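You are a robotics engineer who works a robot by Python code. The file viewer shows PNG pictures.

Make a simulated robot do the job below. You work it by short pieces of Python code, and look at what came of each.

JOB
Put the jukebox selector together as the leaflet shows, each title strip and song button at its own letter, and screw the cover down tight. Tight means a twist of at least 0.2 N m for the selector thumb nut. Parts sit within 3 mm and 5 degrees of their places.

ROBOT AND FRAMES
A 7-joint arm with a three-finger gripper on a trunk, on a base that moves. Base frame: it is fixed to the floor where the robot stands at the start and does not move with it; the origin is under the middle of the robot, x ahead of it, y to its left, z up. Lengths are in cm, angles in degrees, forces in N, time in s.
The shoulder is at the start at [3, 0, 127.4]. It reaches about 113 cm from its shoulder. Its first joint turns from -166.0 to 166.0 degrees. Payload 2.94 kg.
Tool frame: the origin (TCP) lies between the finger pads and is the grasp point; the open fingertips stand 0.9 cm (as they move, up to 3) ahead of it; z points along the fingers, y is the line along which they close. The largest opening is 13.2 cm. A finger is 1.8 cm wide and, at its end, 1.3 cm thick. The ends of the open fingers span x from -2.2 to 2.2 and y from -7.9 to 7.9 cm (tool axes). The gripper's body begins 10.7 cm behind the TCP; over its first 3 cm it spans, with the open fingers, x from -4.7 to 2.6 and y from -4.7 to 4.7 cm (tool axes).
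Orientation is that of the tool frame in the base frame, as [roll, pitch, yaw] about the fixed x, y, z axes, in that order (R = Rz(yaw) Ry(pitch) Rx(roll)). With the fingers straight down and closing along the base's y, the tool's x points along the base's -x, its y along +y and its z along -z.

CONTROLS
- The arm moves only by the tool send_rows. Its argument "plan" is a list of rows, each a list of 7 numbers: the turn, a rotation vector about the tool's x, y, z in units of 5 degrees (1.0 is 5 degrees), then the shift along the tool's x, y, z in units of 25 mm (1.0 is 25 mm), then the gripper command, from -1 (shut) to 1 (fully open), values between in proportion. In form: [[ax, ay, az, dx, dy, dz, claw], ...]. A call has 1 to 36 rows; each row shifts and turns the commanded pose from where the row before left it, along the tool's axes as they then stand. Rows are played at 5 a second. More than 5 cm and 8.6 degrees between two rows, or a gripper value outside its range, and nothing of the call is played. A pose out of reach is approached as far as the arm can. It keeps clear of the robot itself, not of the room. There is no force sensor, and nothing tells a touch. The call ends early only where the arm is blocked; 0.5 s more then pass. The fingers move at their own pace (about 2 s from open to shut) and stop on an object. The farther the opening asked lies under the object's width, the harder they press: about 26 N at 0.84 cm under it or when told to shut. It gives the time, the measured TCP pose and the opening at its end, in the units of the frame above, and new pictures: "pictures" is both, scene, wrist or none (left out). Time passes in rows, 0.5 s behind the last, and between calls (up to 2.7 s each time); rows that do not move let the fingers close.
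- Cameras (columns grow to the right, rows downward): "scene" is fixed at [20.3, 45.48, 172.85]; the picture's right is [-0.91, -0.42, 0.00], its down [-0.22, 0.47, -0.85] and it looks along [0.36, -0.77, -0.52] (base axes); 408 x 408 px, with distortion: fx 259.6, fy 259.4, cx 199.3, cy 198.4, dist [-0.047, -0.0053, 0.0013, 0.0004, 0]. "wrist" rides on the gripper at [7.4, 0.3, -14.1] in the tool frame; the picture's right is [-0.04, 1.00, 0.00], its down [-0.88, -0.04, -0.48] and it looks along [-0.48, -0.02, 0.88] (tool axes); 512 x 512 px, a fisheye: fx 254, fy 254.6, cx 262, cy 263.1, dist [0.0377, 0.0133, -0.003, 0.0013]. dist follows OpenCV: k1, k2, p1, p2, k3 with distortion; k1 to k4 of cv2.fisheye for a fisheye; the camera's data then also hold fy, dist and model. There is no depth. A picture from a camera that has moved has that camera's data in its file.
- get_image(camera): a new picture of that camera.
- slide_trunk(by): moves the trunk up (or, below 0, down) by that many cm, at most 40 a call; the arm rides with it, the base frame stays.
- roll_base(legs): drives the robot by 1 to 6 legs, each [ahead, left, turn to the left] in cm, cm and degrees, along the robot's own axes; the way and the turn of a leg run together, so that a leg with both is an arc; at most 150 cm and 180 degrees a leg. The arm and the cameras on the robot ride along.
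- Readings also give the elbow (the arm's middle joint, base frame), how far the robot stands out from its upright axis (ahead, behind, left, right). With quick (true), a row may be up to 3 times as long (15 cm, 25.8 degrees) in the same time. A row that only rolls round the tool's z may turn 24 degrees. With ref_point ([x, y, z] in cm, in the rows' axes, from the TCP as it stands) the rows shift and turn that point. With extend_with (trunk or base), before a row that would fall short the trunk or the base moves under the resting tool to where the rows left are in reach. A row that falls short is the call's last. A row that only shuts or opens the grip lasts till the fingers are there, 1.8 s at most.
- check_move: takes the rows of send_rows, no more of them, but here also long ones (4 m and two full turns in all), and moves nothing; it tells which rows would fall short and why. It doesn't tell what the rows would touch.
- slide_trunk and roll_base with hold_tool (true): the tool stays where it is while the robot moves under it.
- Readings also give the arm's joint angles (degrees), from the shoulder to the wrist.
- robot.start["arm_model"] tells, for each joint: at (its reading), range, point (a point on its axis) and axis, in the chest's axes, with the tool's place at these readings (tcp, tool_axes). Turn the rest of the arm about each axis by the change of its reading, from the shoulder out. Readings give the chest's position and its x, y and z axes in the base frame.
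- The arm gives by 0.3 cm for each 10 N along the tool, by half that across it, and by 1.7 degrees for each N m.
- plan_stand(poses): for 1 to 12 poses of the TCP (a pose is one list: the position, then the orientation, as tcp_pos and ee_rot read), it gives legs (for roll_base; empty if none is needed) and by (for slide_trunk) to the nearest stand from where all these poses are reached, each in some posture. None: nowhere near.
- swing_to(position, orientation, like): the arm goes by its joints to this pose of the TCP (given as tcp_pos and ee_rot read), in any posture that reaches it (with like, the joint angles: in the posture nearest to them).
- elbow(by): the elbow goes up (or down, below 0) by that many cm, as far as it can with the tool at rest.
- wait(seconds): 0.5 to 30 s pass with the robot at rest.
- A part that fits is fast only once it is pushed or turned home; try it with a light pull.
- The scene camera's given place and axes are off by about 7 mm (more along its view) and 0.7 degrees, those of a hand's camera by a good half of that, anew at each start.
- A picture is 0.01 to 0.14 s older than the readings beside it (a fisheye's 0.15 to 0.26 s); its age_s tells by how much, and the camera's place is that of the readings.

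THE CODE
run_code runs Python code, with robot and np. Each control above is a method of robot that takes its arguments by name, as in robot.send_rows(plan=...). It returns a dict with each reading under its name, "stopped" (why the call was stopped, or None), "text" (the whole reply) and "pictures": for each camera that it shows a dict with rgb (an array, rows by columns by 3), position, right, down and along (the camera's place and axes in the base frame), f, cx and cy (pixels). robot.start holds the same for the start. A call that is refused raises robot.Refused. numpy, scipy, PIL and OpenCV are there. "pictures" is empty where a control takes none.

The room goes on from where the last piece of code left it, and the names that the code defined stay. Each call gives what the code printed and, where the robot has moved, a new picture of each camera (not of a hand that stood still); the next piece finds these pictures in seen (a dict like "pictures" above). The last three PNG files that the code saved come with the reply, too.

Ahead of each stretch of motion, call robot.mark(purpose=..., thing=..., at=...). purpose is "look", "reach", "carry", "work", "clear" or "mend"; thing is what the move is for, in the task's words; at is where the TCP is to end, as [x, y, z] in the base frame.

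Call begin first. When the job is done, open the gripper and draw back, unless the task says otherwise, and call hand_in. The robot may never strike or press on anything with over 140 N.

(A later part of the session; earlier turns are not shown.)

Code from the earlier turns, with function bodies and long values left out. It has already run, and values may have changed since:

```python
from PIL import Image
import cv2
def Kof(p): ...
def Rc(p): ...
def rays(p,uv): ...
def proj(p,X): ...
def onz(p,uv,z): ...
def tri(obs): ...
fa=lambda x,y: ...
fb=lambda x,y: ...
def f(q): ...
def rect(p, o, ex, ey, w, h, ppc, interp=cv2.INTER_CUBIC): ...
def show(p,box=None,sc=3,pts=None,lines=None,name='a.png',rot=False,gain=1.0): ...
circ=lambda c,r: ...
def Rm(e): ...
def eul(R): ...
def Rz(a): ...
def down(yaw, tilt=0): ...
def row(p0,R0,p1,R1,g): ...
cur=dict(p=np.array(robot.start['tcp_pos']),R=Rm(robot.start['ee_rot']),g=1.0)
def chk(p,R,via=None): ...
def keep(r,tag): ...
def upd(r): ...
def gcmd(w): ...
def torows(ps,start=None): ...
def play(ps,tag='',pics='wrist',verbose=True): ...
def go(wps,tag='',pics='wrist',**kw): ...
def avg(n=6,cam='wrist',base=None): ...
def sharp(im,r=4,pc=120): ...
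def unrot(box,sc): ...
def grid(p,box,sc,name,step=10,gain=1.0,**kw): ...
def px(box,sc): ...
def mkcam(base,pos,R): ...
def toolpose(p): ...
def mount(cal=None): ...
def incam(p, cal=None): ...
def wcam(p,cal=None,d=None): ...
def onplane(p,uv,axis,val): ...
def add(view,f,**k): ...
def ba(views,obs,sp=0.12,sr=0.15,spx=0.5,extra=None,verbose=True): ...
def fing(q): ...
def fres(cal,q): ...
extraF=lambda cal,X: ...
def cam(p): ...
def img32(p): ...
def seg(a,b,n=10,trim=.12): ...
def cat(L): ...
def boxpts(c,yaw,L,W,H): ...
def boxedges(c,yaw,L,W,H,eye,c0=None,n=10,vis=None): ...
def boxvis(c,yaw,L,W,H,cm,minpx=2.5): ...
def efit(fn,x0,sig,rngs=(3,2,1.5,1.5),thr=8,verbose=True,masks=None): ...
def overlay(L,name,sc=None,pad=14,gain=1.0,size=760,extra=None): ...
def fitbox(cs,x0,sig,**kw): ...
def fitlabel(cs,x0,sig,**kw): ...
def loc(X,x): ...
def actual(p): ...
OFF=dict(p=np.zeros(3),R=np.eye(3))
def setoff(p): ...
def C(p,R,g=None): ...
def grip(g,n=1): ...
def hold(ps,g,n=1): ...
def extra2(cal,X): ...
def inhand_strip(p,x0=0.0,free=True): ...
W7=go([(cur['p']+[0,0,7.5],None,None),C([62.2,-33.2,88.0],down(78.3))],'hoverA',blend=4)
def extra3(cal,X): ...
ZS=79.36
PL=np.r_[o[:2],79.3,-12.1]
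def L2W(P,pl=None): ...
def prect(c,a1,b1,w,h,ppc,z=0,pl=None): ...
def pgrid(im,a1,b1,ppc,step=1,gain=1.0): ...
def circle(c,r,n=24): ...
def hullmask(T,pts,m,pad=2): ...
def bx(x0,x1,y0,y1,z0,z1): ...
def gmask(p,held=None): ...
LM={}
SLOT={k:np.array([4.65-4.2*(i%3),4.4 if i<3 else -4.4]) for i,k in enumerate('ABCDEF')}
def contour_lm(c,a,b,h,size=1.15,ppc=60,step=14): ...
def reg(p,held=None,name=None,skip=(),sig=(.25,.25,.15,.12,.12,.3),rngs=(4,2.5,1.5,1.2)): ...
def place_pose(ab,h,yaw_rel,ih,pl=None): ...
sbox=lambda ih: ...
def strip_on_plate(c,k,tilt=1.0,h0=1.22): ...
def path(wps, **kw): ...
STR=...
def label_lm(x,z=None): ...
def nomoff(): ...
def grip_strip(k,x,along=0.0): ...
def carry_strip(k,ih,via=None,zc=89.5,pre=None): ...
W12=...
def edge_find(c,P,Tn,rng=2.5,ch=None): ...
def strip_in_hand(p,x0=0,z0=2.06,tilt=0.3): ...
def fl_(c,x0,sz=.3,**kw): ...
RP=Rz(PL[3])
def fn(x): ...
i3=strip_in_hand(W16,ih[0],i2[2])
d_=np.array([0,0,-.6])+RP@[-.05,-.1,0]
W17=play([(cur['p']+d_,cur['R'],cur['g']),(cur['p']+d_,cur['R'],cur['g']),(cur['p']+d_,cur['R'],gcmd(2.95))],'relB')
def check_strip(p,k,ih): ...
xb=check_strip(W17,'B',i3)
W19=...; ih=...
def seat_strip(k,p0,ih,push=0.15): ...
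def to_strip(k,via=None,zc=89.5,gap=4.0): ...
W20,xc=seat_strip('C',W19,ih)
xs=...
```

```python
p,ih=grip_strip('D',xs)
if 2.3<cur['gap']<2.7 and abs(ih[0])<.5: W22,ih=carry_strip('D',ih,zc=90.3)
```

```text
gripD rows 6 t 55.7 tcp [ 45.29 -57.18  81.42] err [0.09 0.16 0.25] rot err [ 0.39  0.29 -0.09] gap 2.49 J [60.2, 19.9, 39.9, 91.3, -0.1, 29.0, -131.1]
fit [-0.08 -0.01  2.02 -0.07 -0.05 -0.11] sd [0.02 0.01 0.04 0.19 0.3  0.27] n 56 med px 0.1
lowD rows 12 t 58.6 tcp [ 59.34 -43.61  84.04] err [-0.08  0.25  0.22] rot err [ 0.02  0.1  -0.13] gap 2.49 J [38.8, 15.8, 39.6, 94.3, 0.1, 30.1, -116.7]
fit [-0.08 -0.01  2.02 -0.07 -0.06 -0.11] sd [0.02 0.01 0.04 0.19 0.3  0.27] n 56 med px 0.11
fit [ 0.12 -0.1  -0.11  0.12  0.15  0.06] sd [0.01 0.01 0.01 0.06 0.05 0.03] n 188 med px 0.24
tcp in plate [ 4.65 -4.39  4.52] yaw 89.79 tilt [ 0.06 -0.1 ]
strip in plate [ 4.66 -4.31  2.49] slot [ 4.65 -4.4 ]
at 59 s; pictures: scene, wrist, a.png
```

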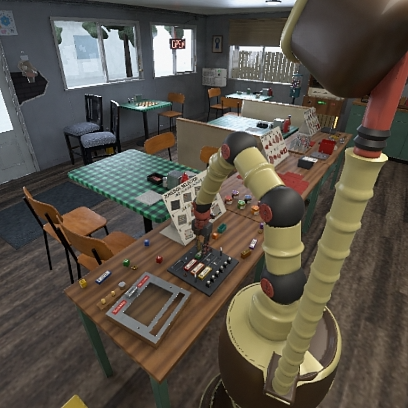

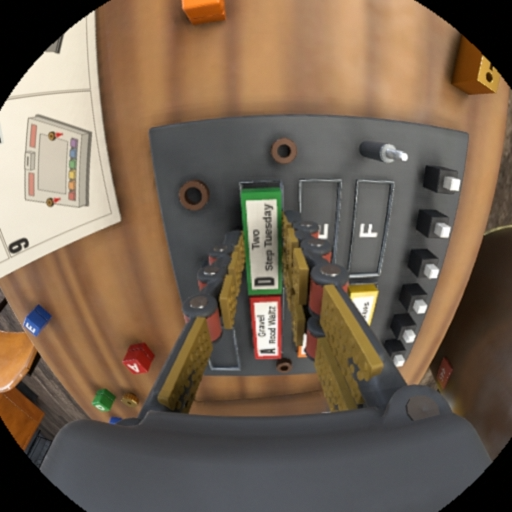

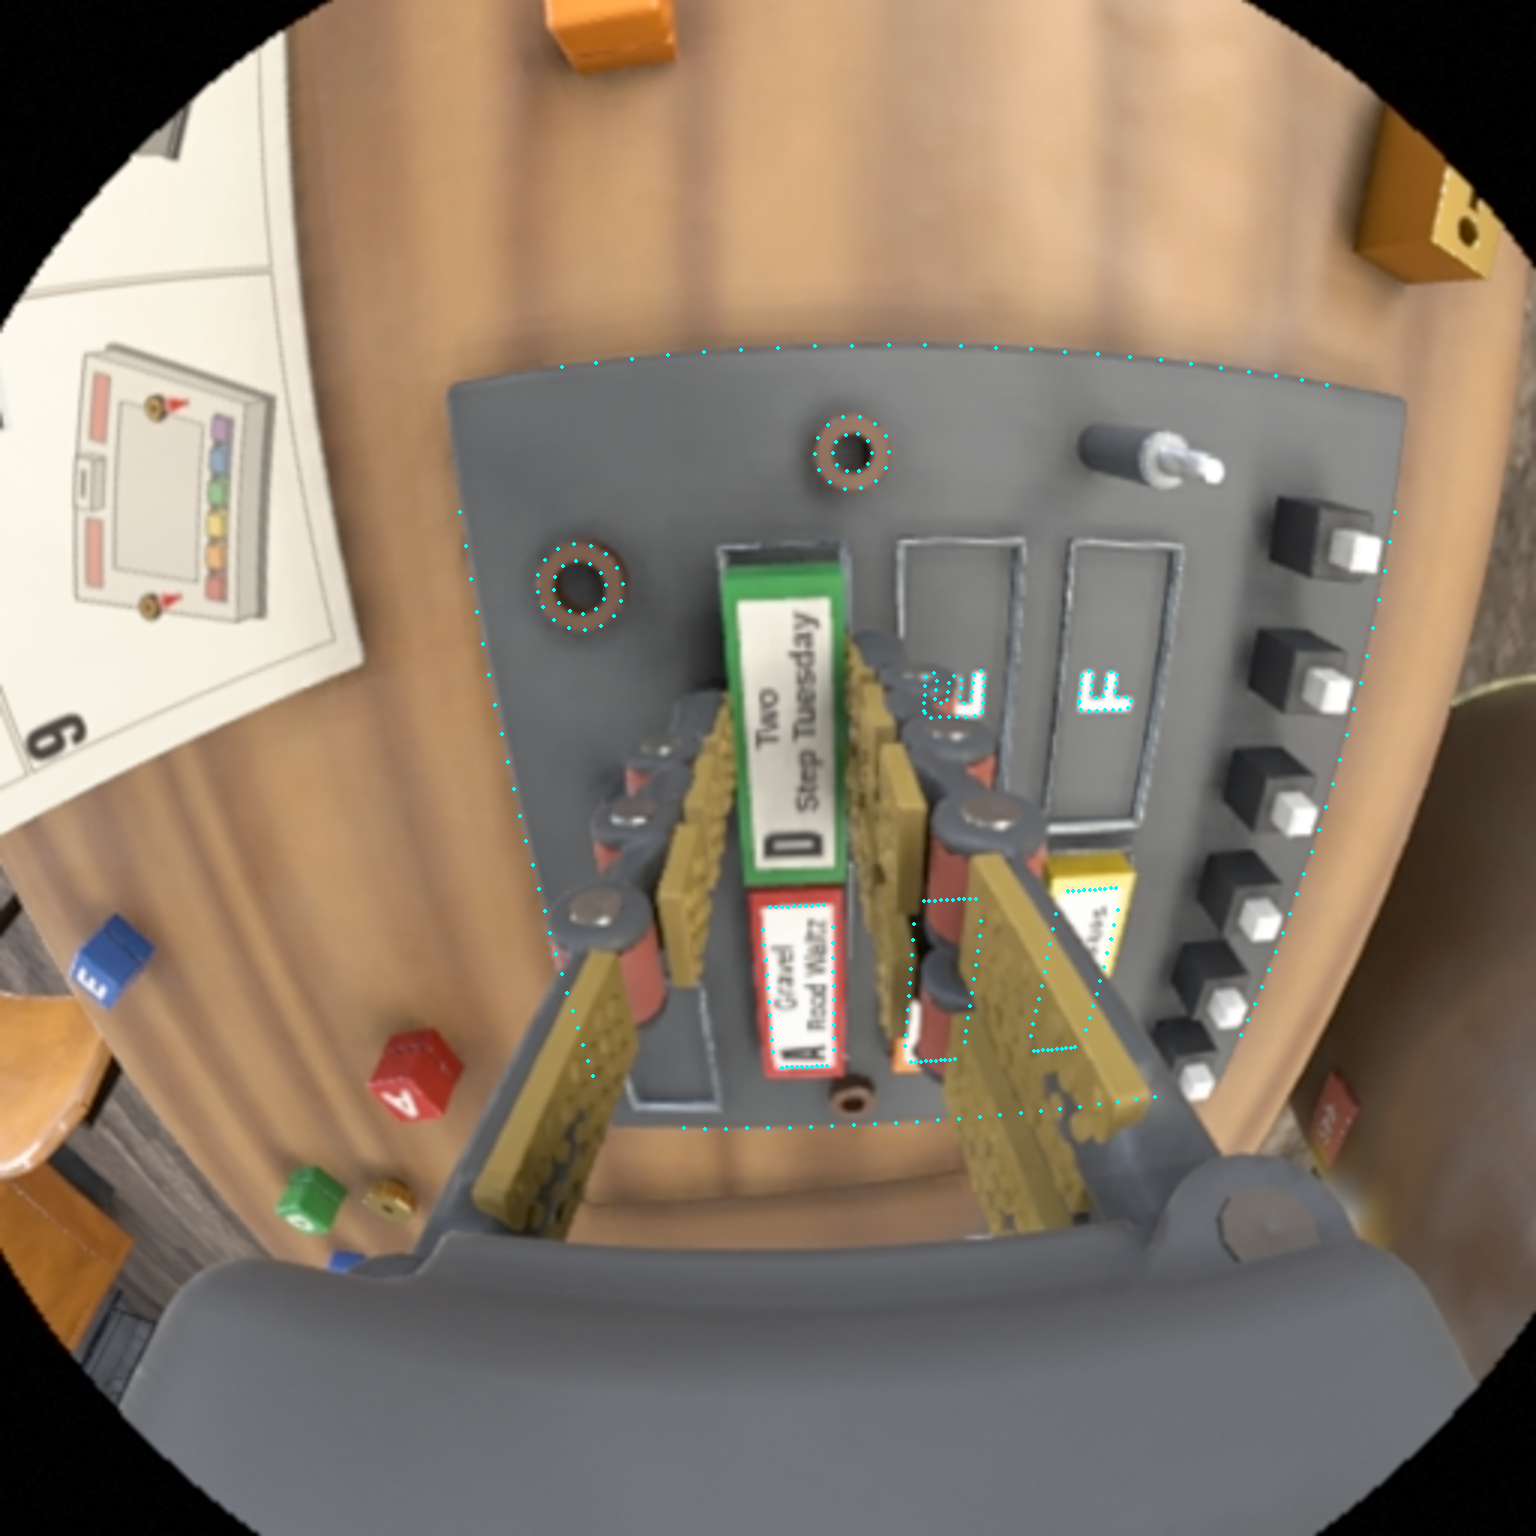

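```python
W23,xd=seat_strip('D',W22,ih)
c7=cam(W7); c12=cam(W12)
def ortho(c,x1,y1,w,h,ppc,z,gain=1.2): return pgrid(rect(c,[x1,y1,z],[0,-1,0],[-1,0,0],w,h,ppc),x1,y1,ppc,step=2,gain=gain)
a=ortho(c7,106,2,30,24,26,ZS); b=ortho(c12,106,2,30,24,26,ZS)
o=Image.new('RGB',(a.size[0]*2,a.size[1])); o.paste(a,(0,0)); o.paste(b,(a.size[0],0)); o.save('a.png')
```

```text
seatD rows 6 t 60.6 tcp [ 59.25 -43.7   82.92] err [-0.14  0.28  0.23] rot err [-0.02 -0.13  0.33] gap 2.94 J [38.9, 16.8, 40.2, 93.9, 0.2, 28.7, -117.4]
fit [ 0.09  0.08 -0.12 -0.06 -0.03  0.03] sd [0.01 0.01 0.01 0.05 0.05 0.03] n 188 med px 0.31
tcp in plate [ 4.64 -4.48  3.43] yaw 90.3 tilt [-0.26  0.16]
fit [ 4.65 -4.44  1.32  0.18  0.05  0.05] sd [0.01 0.02 0.04 0.19 0.27 0.3 ] n 56 med px 0.09
at 61 s; pictures: scene, wrist, b.png, a.png
```

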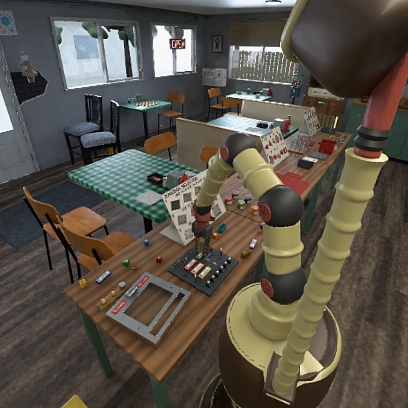

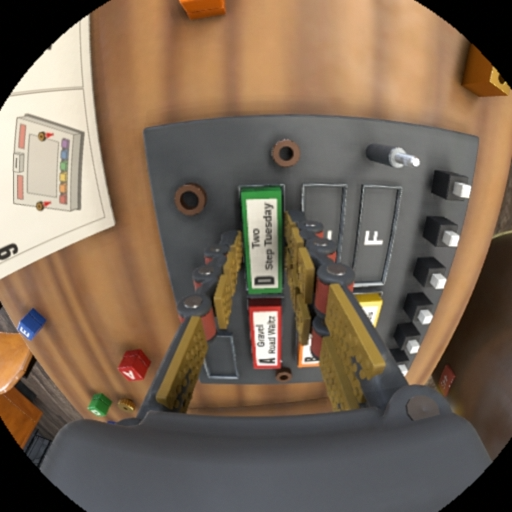

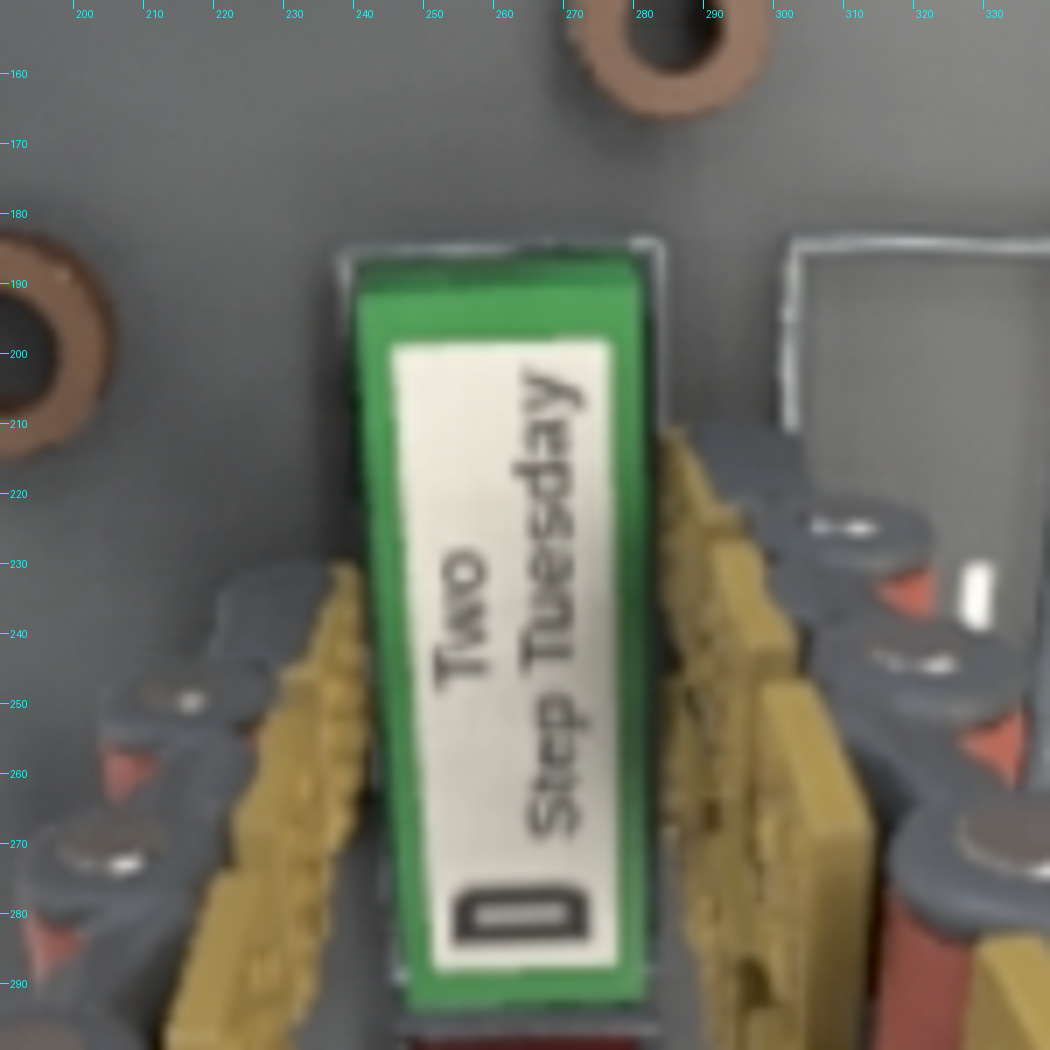

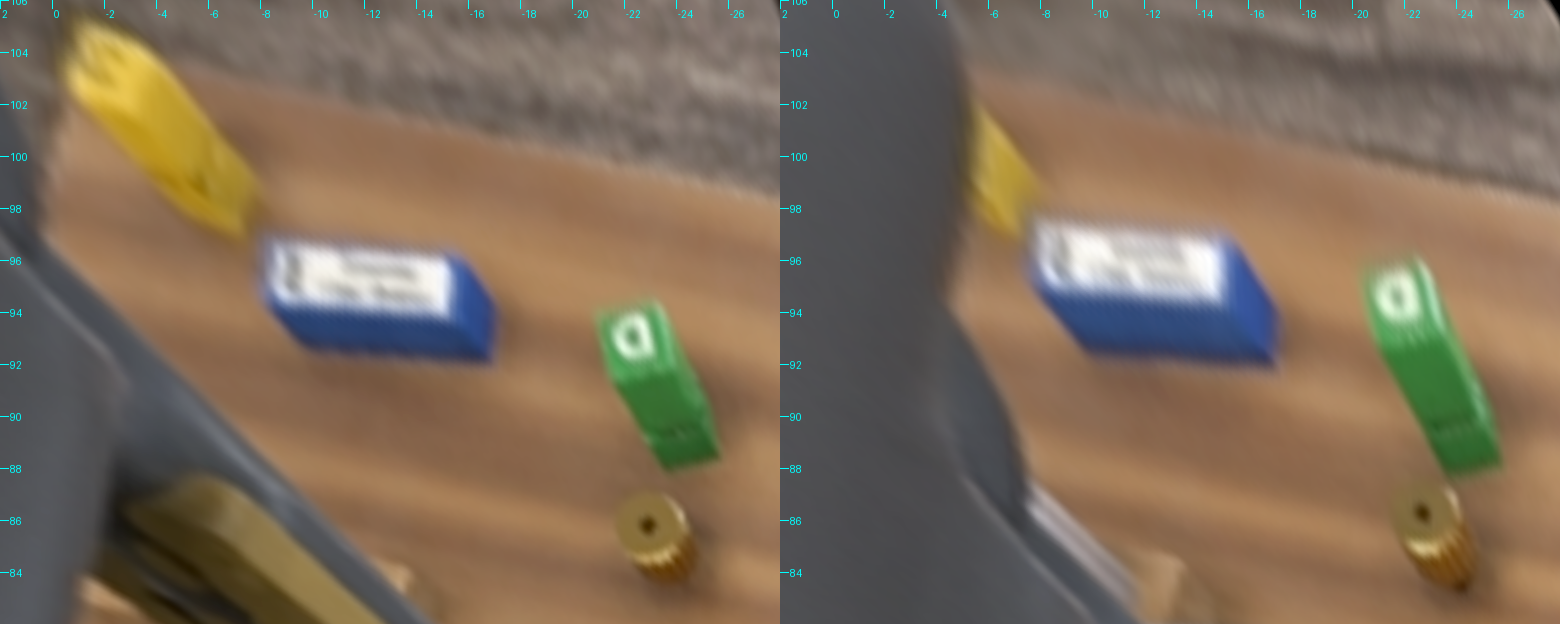

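```python
def blob_label(c,s,ppc=30,R=6):
    im=rect(c,[s[0]+R,s[1]+R,s[2]],[0,-1,0],[-1,0,0],2*R,2*R,ppc).astype(float)
    m=((im.min(2)>0.72*im.max(2))&(im.min(2)>110)).astype(np.uint8); m=cv2.morphologyEx(m,cv2.MORPH_CLOSE,np.ones((5,5),np.uint8))
    cs,_=cv2.findContours(m,cv2.RETR_EXTERNAL,cv2.CHAIN_APPROX_NONE); k=max(cs,key=cv2.contourArea)
    b=cv2.boxPoints(cv2.minAreaRect(k)); P=np.c_[s[0]+R-b[:,1]/ppc,s[1]+R-b[:,0]/ppc]
    e=max((P[1]-P[0],P[2]-P[1]),key=np.linalg.norm); y=np.degrees(np.arctan2(e[1],e[0])); y=s[3]+(y-s[3]+90)%180-90
    return np.r_[P.mean(0),s[2],y]
def to_strip(k,via=None,zc=89.5,gap=4.0,zh=84.0):
    s=STR[k]; nomoff(); robot.mark(purpose='reach',thing='title strip '+k,at=[float(s[0]),float(s[1]),81.42])
    up=cur['p'].copy(); up[2]=zc
    w=[(up,None,None)]+(via or [])+[C([s[0],s[1],zc-1],down(s[3]),gcmd(gap)),C([s[0],s[1],zh],down(s[3]))]
    ps=path(w,blend=4); print(robot.check_move(plan=torows(ps))['text'])
    p=play(ps,'over'+k); avg(4,base=p)
    c=cam(p); c['mask']=gmask(p); s2=blob_label(c,s); print(s2); x=fl_(c,s2); overlay(efit.last,'a.png',pad=50,size=900); setoff(p); return p,x
STR['E']=np.array([95.2,-11.9,ZS,86.0])
W24,xs=to_strip('E',zh=85.0)
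```

```text
every row is in reach
overE rows 17 t 65.3 tcp [ 95.14 -11.9   85.27] err [-0.06  0.15  0.47] rot err [ 0.09 -0.21  0.2 ] gap 3.96 J [0.5, 48.2, 21.3, 55.2, 0.2, 54.8, -86.8]
[ 95.22 -12.04  79.36  85.18]
fit [ 95.2  -12.08  79.42  85.23   6.68   1.95] sd [0.01 0.01 0.04 0.22 0.   0.01] n 56 med px 0.07
at 65 s; pictures: scene, wrist, a.png
```

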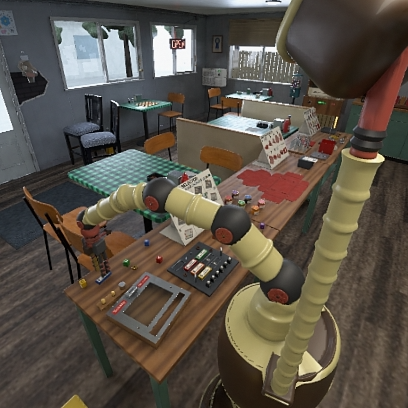

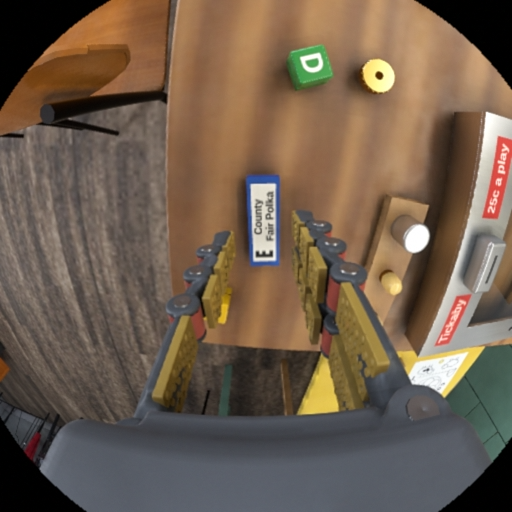

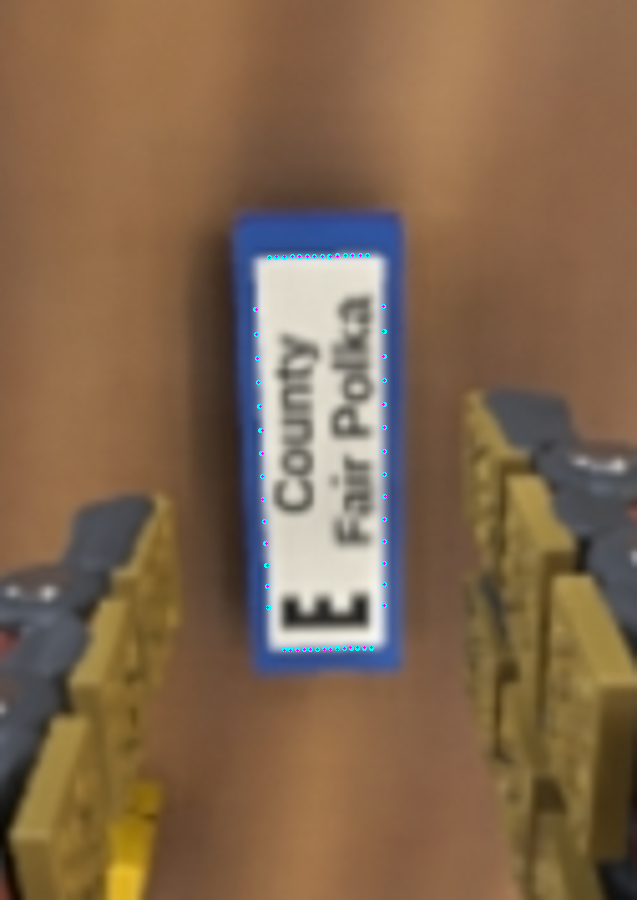

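```python
W25,ih=grip_strip('E',xs)
if 2.3<cur['gap']<2.7 and abs(ih[0])<.5: W26,ih=carry_strip('E',ih,zc=90.3)
```

```text
gripE rows 7 t 67.7 tcp [ 95.22 -12.26  81.62] err [0.07 0.02 0.51] rot err [-0.08  0.02  0.09] gap 2.52 J [0.7, 51.0, 21.9, 54.1, 0.0, 52.8, -85.9]
fit [-0.09 -0.01  2.19 -0.21 -0.04 -0.1 ] sd [0.02 0.01 0.04 0.19 0.3  0.27] n 56 med px 0.11
lowE rows 19 t 72.7 tcp [ 55.12 -42.54  84.17] err [-0.19  0.45  0.18] rot err [ 0.02  0.1  -0.09] gap 2.52 J [40.9, 11.4, 41.7, 99.5, 0.3, 27.4, -119.0]
fit [-0.09 -0.01  2.19 -0.2  -0.04 -0.09] sd [0.02 0.01 0.04 0.19 0.3  0.27] n 56 med px 0.1
fit [-0.04 -0.21 -0.18 -0.01 -0.12 -0.11] sd [0.01 0.01 0.01 0.06 0.06 0.04] n 185 med px 0.25
tcp in plate [ 0.41 -4.3   4.73] yaw 89.7 tilt [-0.16 -0.17]
strip in plate [ 0.43 -4.2   2.54] slot [ 0.45 -4.4 ]
at 73 s; pictures: scene, wrist, a.png
```

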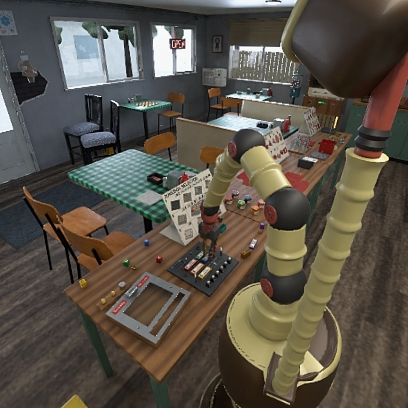

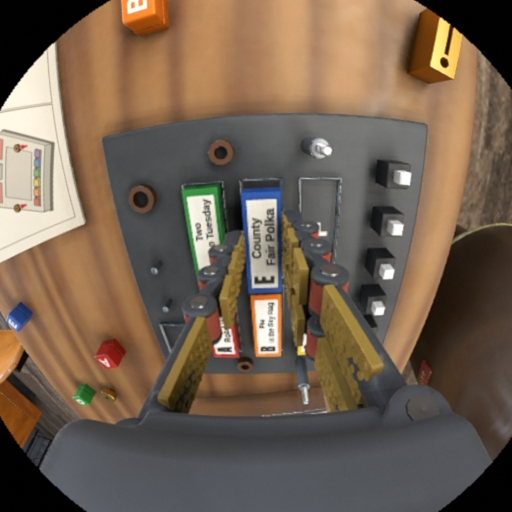

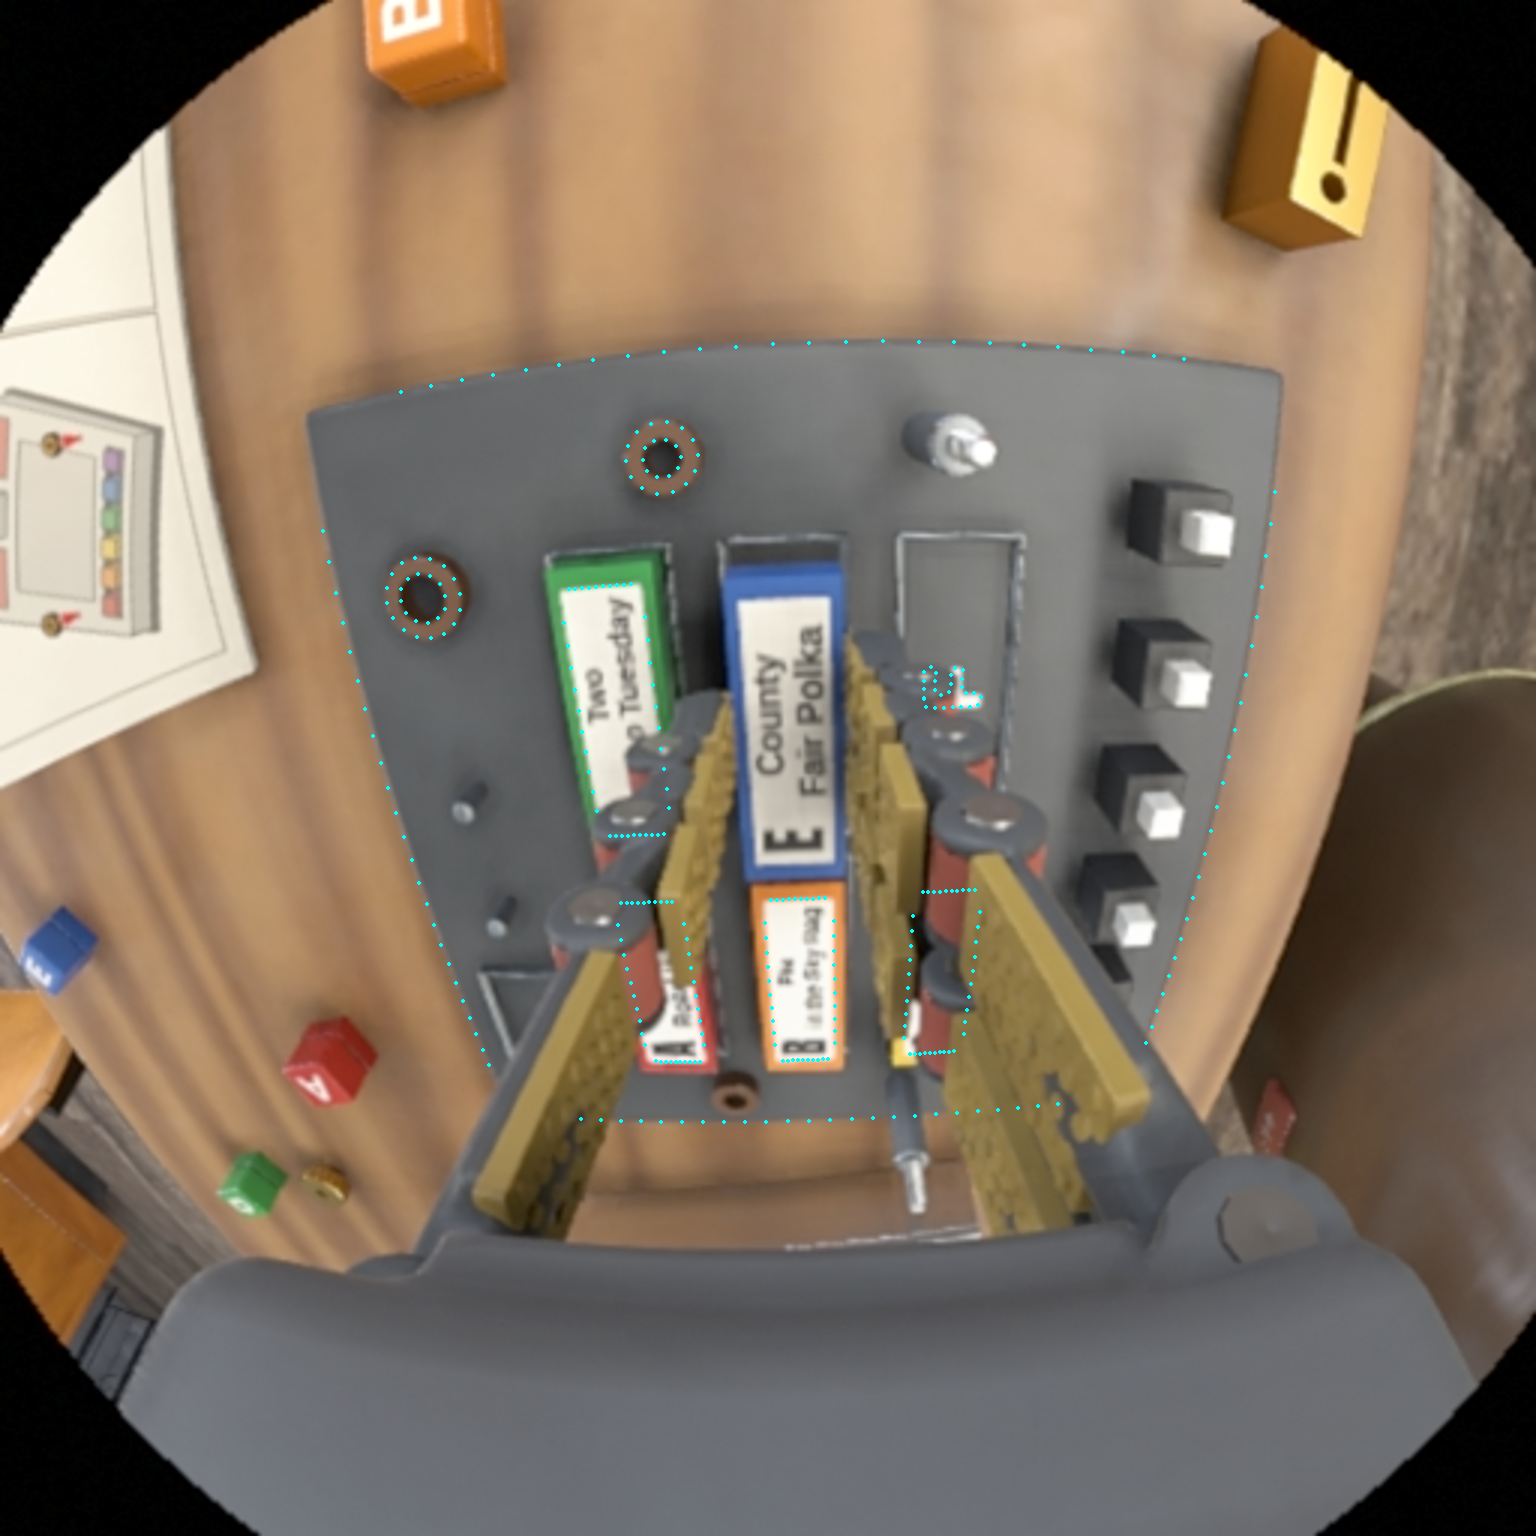

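```python
W27,xe=seat_strip('E',W26,ih)
if abs(xe[2]-1.33)<.12: W28,xs=to_strip('F',zc=90.5,gap=4.0)
```

```text
seatE rows 6 t 74.4 tcp [ 55.09 -42.92  83.04] err [-0.2   0.3   0.21] rot err [ 0.17  0.   -0.19] gap 2.97 J [41.3, 12.7, 42.1, 98.7, 0.2, 26.5, -119.3]
fit [ 0.09  0.02 -0.19 -0.05 -0.07  0.02] sd [0.01 0.01 0.01 0.05 0.05 0.04] n 189 med px 0.24
tcp in plate [ 0.33 -4.57  3.58] yaw 89.71 tilt [-0.02 -0.1 ]
fit [ 0.39 -4.45  1.36 -0.35  0.04  0.02] sd [0.01 0.02 0.04 0.19 0.27 0.3 ] n 56 med px 0.12
every row is in reach
overF rows 12 t 77.2 tcp [ 37.68 -64.3   84.16] err [-0.21  0.26  0.36] rot err [ 0.2   0.09 -0.1 ] gap 3.95 J [70.5, 21.0, 37.0, 87.8, 0.0, 34.2, -158.3]
[ 38.   -64.3   79.36  87.92]
fit [ 38.   -64.2   78.99  87.86   6.68   1.96] sd [0.01 0.02 0.04 0.22 0.   0.01] n 56 med px 0.14
at 77 s; pictures: scene, wrist, b.png, a.png
```

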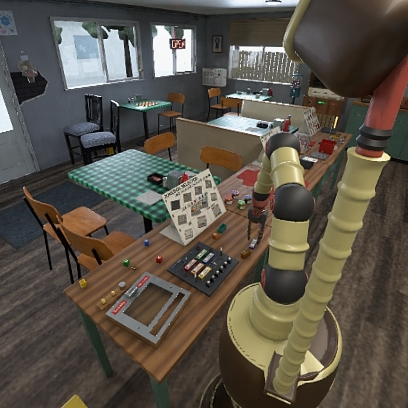

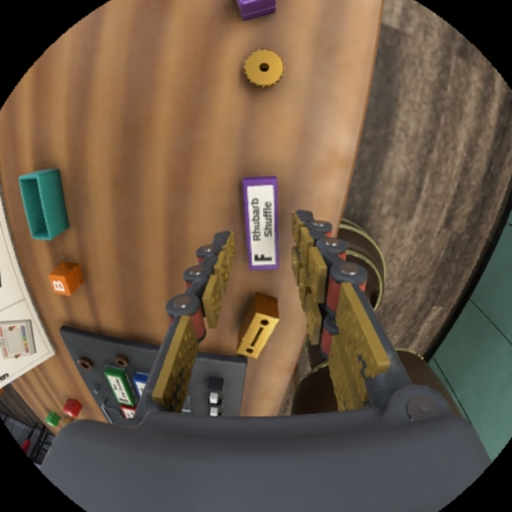

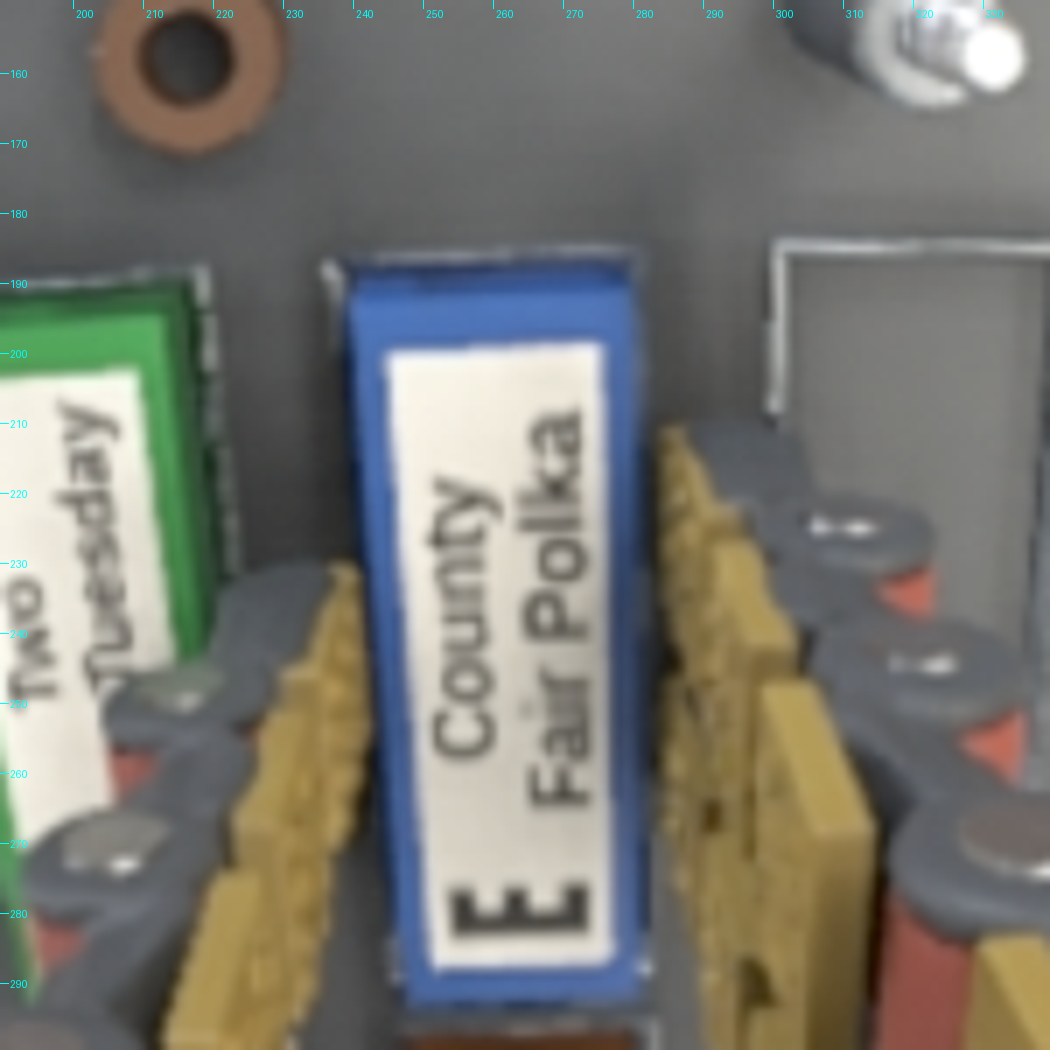

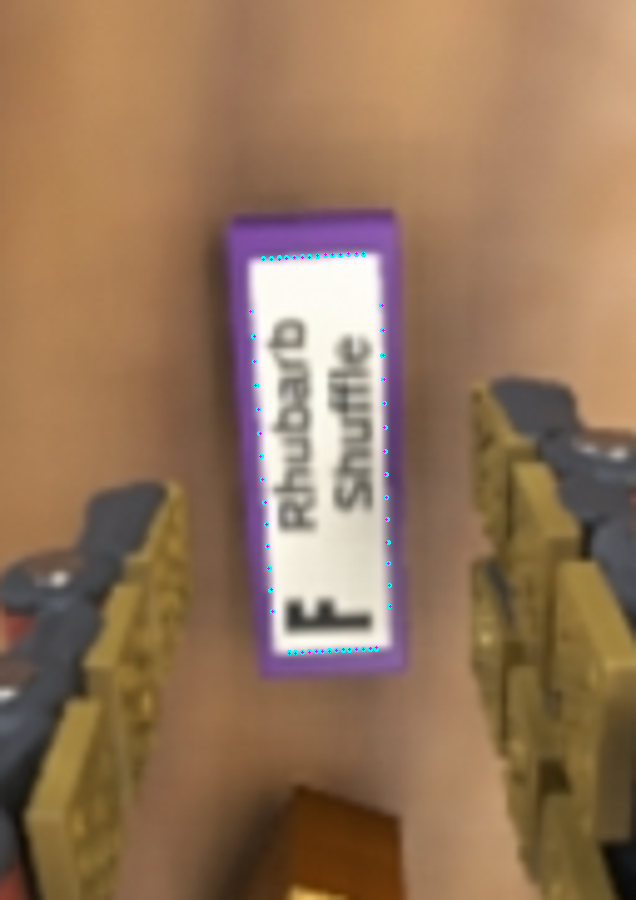

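```python
tz=toolpose(W28)[0][2]; d_vis=tz-xs[2]; d_rd=cur['mp'][2]-ZS; print(tz,d_vis,d_rd)
xs[2]=tz-(0.65*d_vis+0.35*d_rd)
W29,ih=grip_strip('F',xs)
if 2.3<cur['gap']<2.7 and abs(ih[0])<.5: W30,ih=carry_strip('F',ih,zc=90.5)
```

```text
84.16668407480074 5.17687095155469 4.799999999999997
gripF rows 6 t 79.1 tcp [ 37.99 -64.57  81.14] err [0.02 0.2  0.28] rot err [0.21 0.11 0.27] gap 2.52 J [70.4, 24.0, 38.0, 86.1, -0.1, 31.6, -158.6]
fit [-0.1  -0.01  1.75  0.06  0.04 -0.14] sd [0.02 0.01 0.04 0.19 0.3  0.27] n 56 med px 0.1
lowF rows 13 t 82.1 tcp [ 51.23 -41.97  83.82] err [0.03 0.15 0.27] rot err [ 0.31  0.04 -0.06] gap 2.52 J [43.7, 8.3, 43.4, 103.7, 0.5, 24.7, -122.1]
fit [-0.09 -0.01  1.73  0.06  0.05 -0.08] sd [0.02 0.01 0.04 0.19 0.3  0.27] n 56 med px 0.11
fit [-0.07  0.1   0.34  0.07 -0.37 -0.17] sd [0.01 0.01 0.01 0.05 0.06 0.04] n 229 med px 0.28
tcp in plate [-3.72 -4.28  4.63] yaw 89.77 tilt [-0.21 -0.45]
strip in plate [-3.7  -4.18  2.9 ] slot [-3.75 -4.4 ]
at 82 s; pictures: scene, wrist, a.png
```

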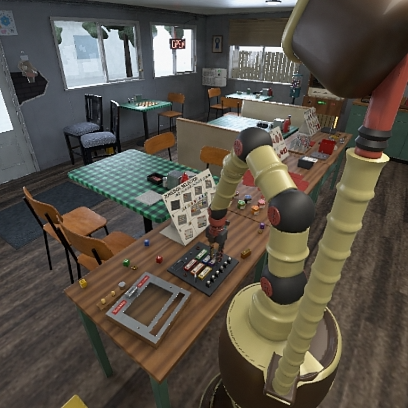

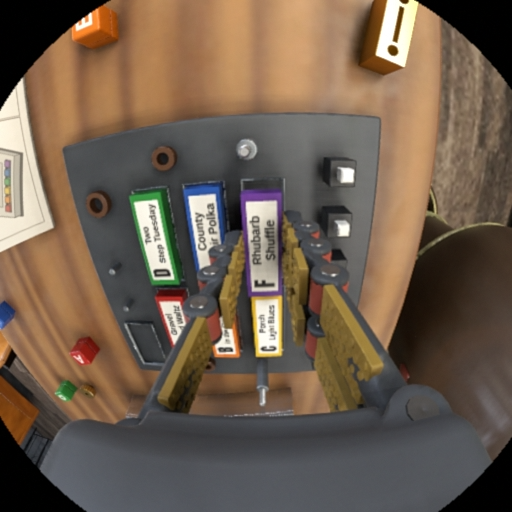

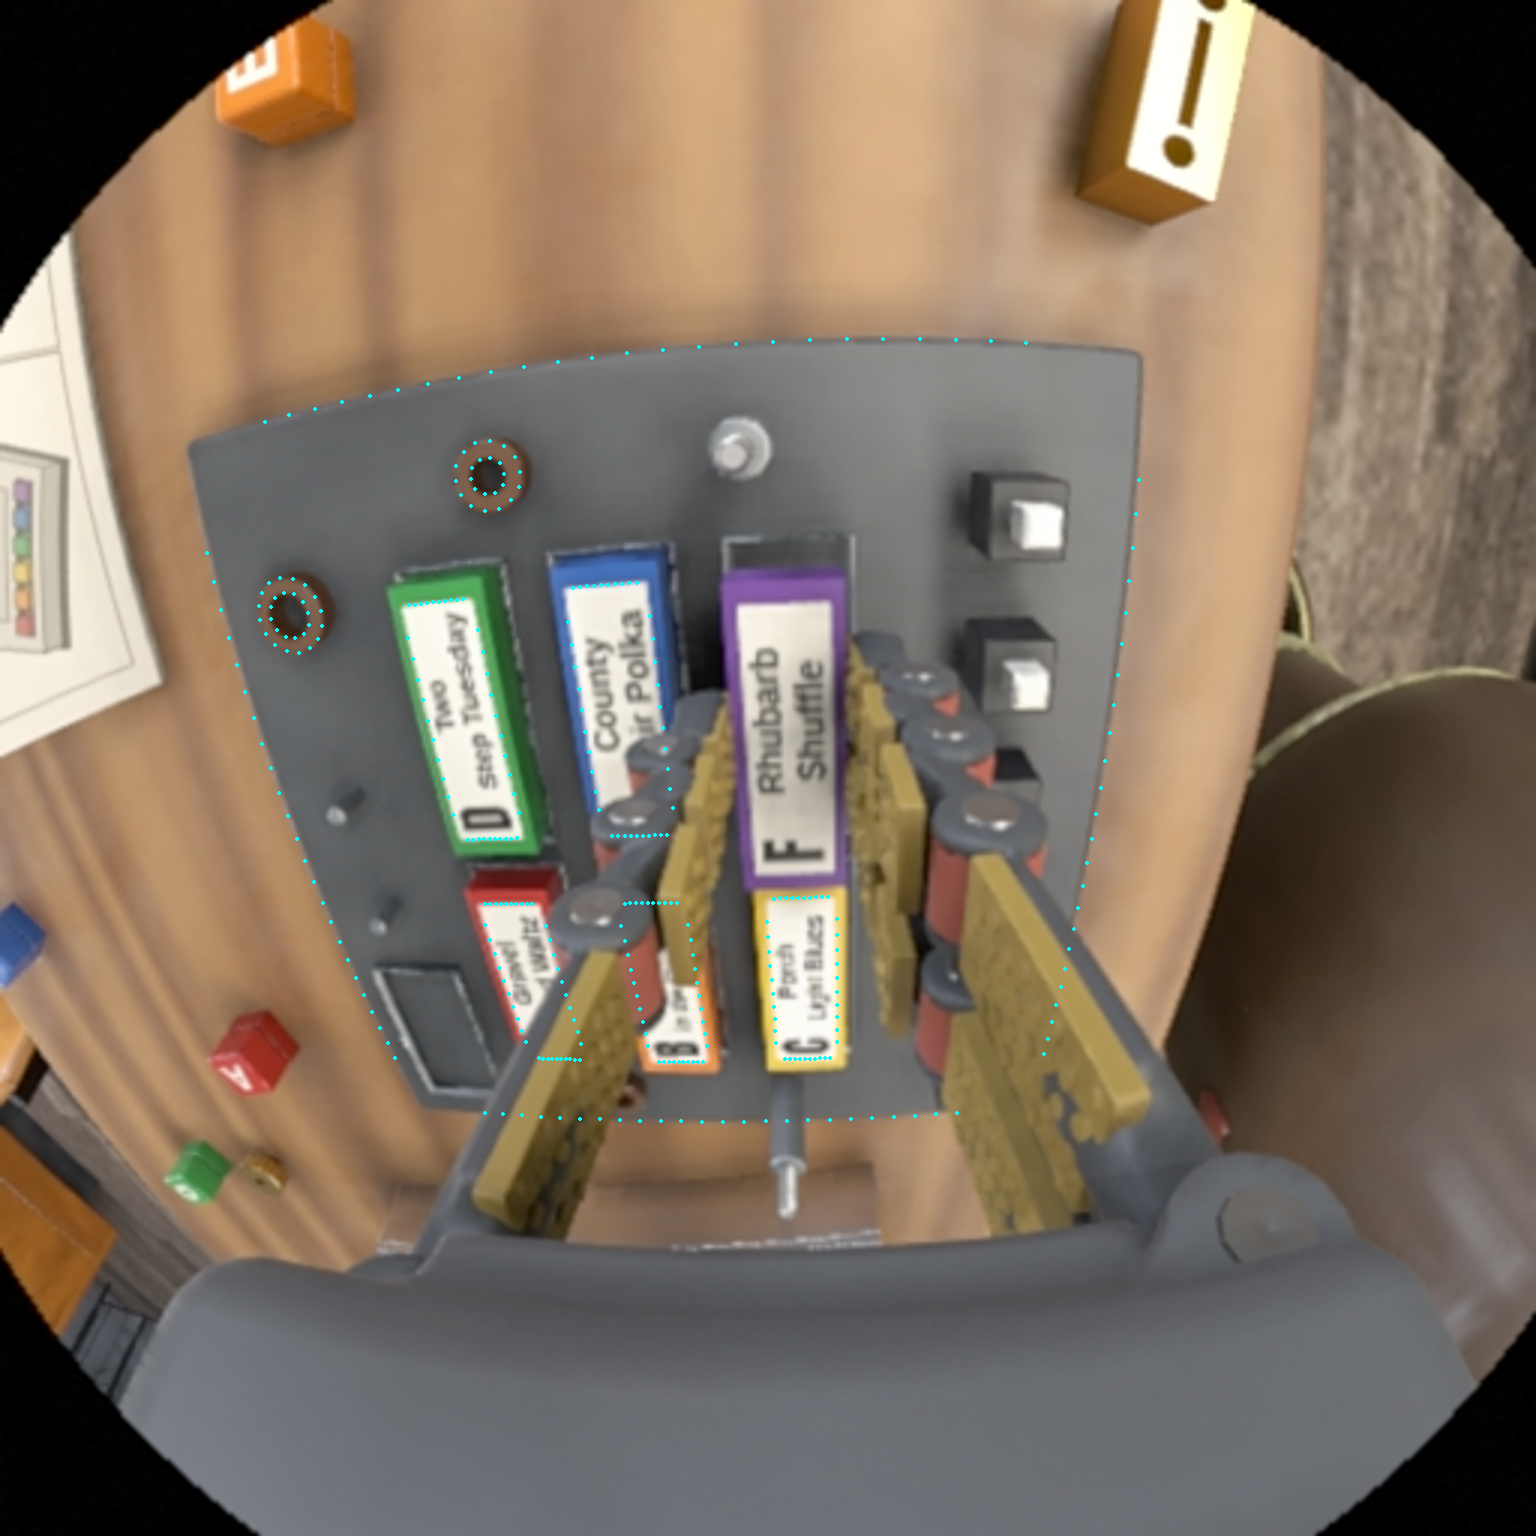

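```python
tp,TR=place_pose(SLOT['F']+[-0.02,-0.02],1.55,90,ih)
robot.mark(purpose='carry',thing='title strip F',at=tp.tolist())
ps=path([C(tp+[0,0,.8],TR),C(tp,TR)],vmax=0.5,blend=0.1)
W31=play(hold(ps,cur['g']),'seatF'); avg(3,base=W31); o=OFF['p'].copy()
c=reg(W31,sbox(ih),skip=('lF',)); t,R=actual(W31); q=loc(t+R@ih[:3],PL); print(q,OFF['p']-o)
grid(W31,(190,150,340,310),7,'a.png',gain=1.3)
if np.abs(q[:2]-SLOT['F']).max()<0.11:
    robot.mark(purpose='clear',thing='title strip F',at=tp.tolist())
    W32=play(grip(gcmd(2.95)),'relF'); avg(3,base=W32); xf_=check_strip(W32,'F',ih); grid(W32,(190,150,340,310),7,'b.png',gain=1.3)
```

```text
seatF rows 4 t 83.0 tcp [ 51.03 -42.2   82.67] err [-0.07  0.13  0.46] rot err [0.16 0.06 0.14] gap 2.52 J [43.7, 9.3, 44.1, 103.2, -1.1, 23.3, -121.2]
fit [ 0.08 -0.17 -0.01  0.02 -0.31  0.01] sd [0.01 0.01 0.01 0.05 0.05 0.04] n 233 med px 0.28
tcp in plate [-3.79 -4.58  3.36] yaw 90.34 tilt [-0.03  0.21]
[-3.78 -4.5   1.63] [ 0.02  0.07 -0.08]
relF rows 1 t 83.8 tcp [ 51.01 -42.13  82.59] err [-0.09  0.2   0.38] rot err [ 0.06  0.08 -0.06] gap 2.97 J [43.7, 9.4, 44.2, 103.2, -1.2, 23.3, -121.0]
fit [-0.08  0.03 -0.11  0.24 -0.31  0.  ] sd [0.01 0.01 0.01 0.05 0.05 0.04] n 232 med px 0.26
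tcp in plate [-3.81 -4.64  3.18] yaw 90.26 tilt [-0.04  0.12]
fit [-3.81 -4.41  1.34 -0.22 -0.04 -0.08] sd [0.01 0.02 0.04 0.18 0.27 0.3 ] n 56 med px 0.09
at 84 s; pictures: scene, wrist, a.png, b.png
```

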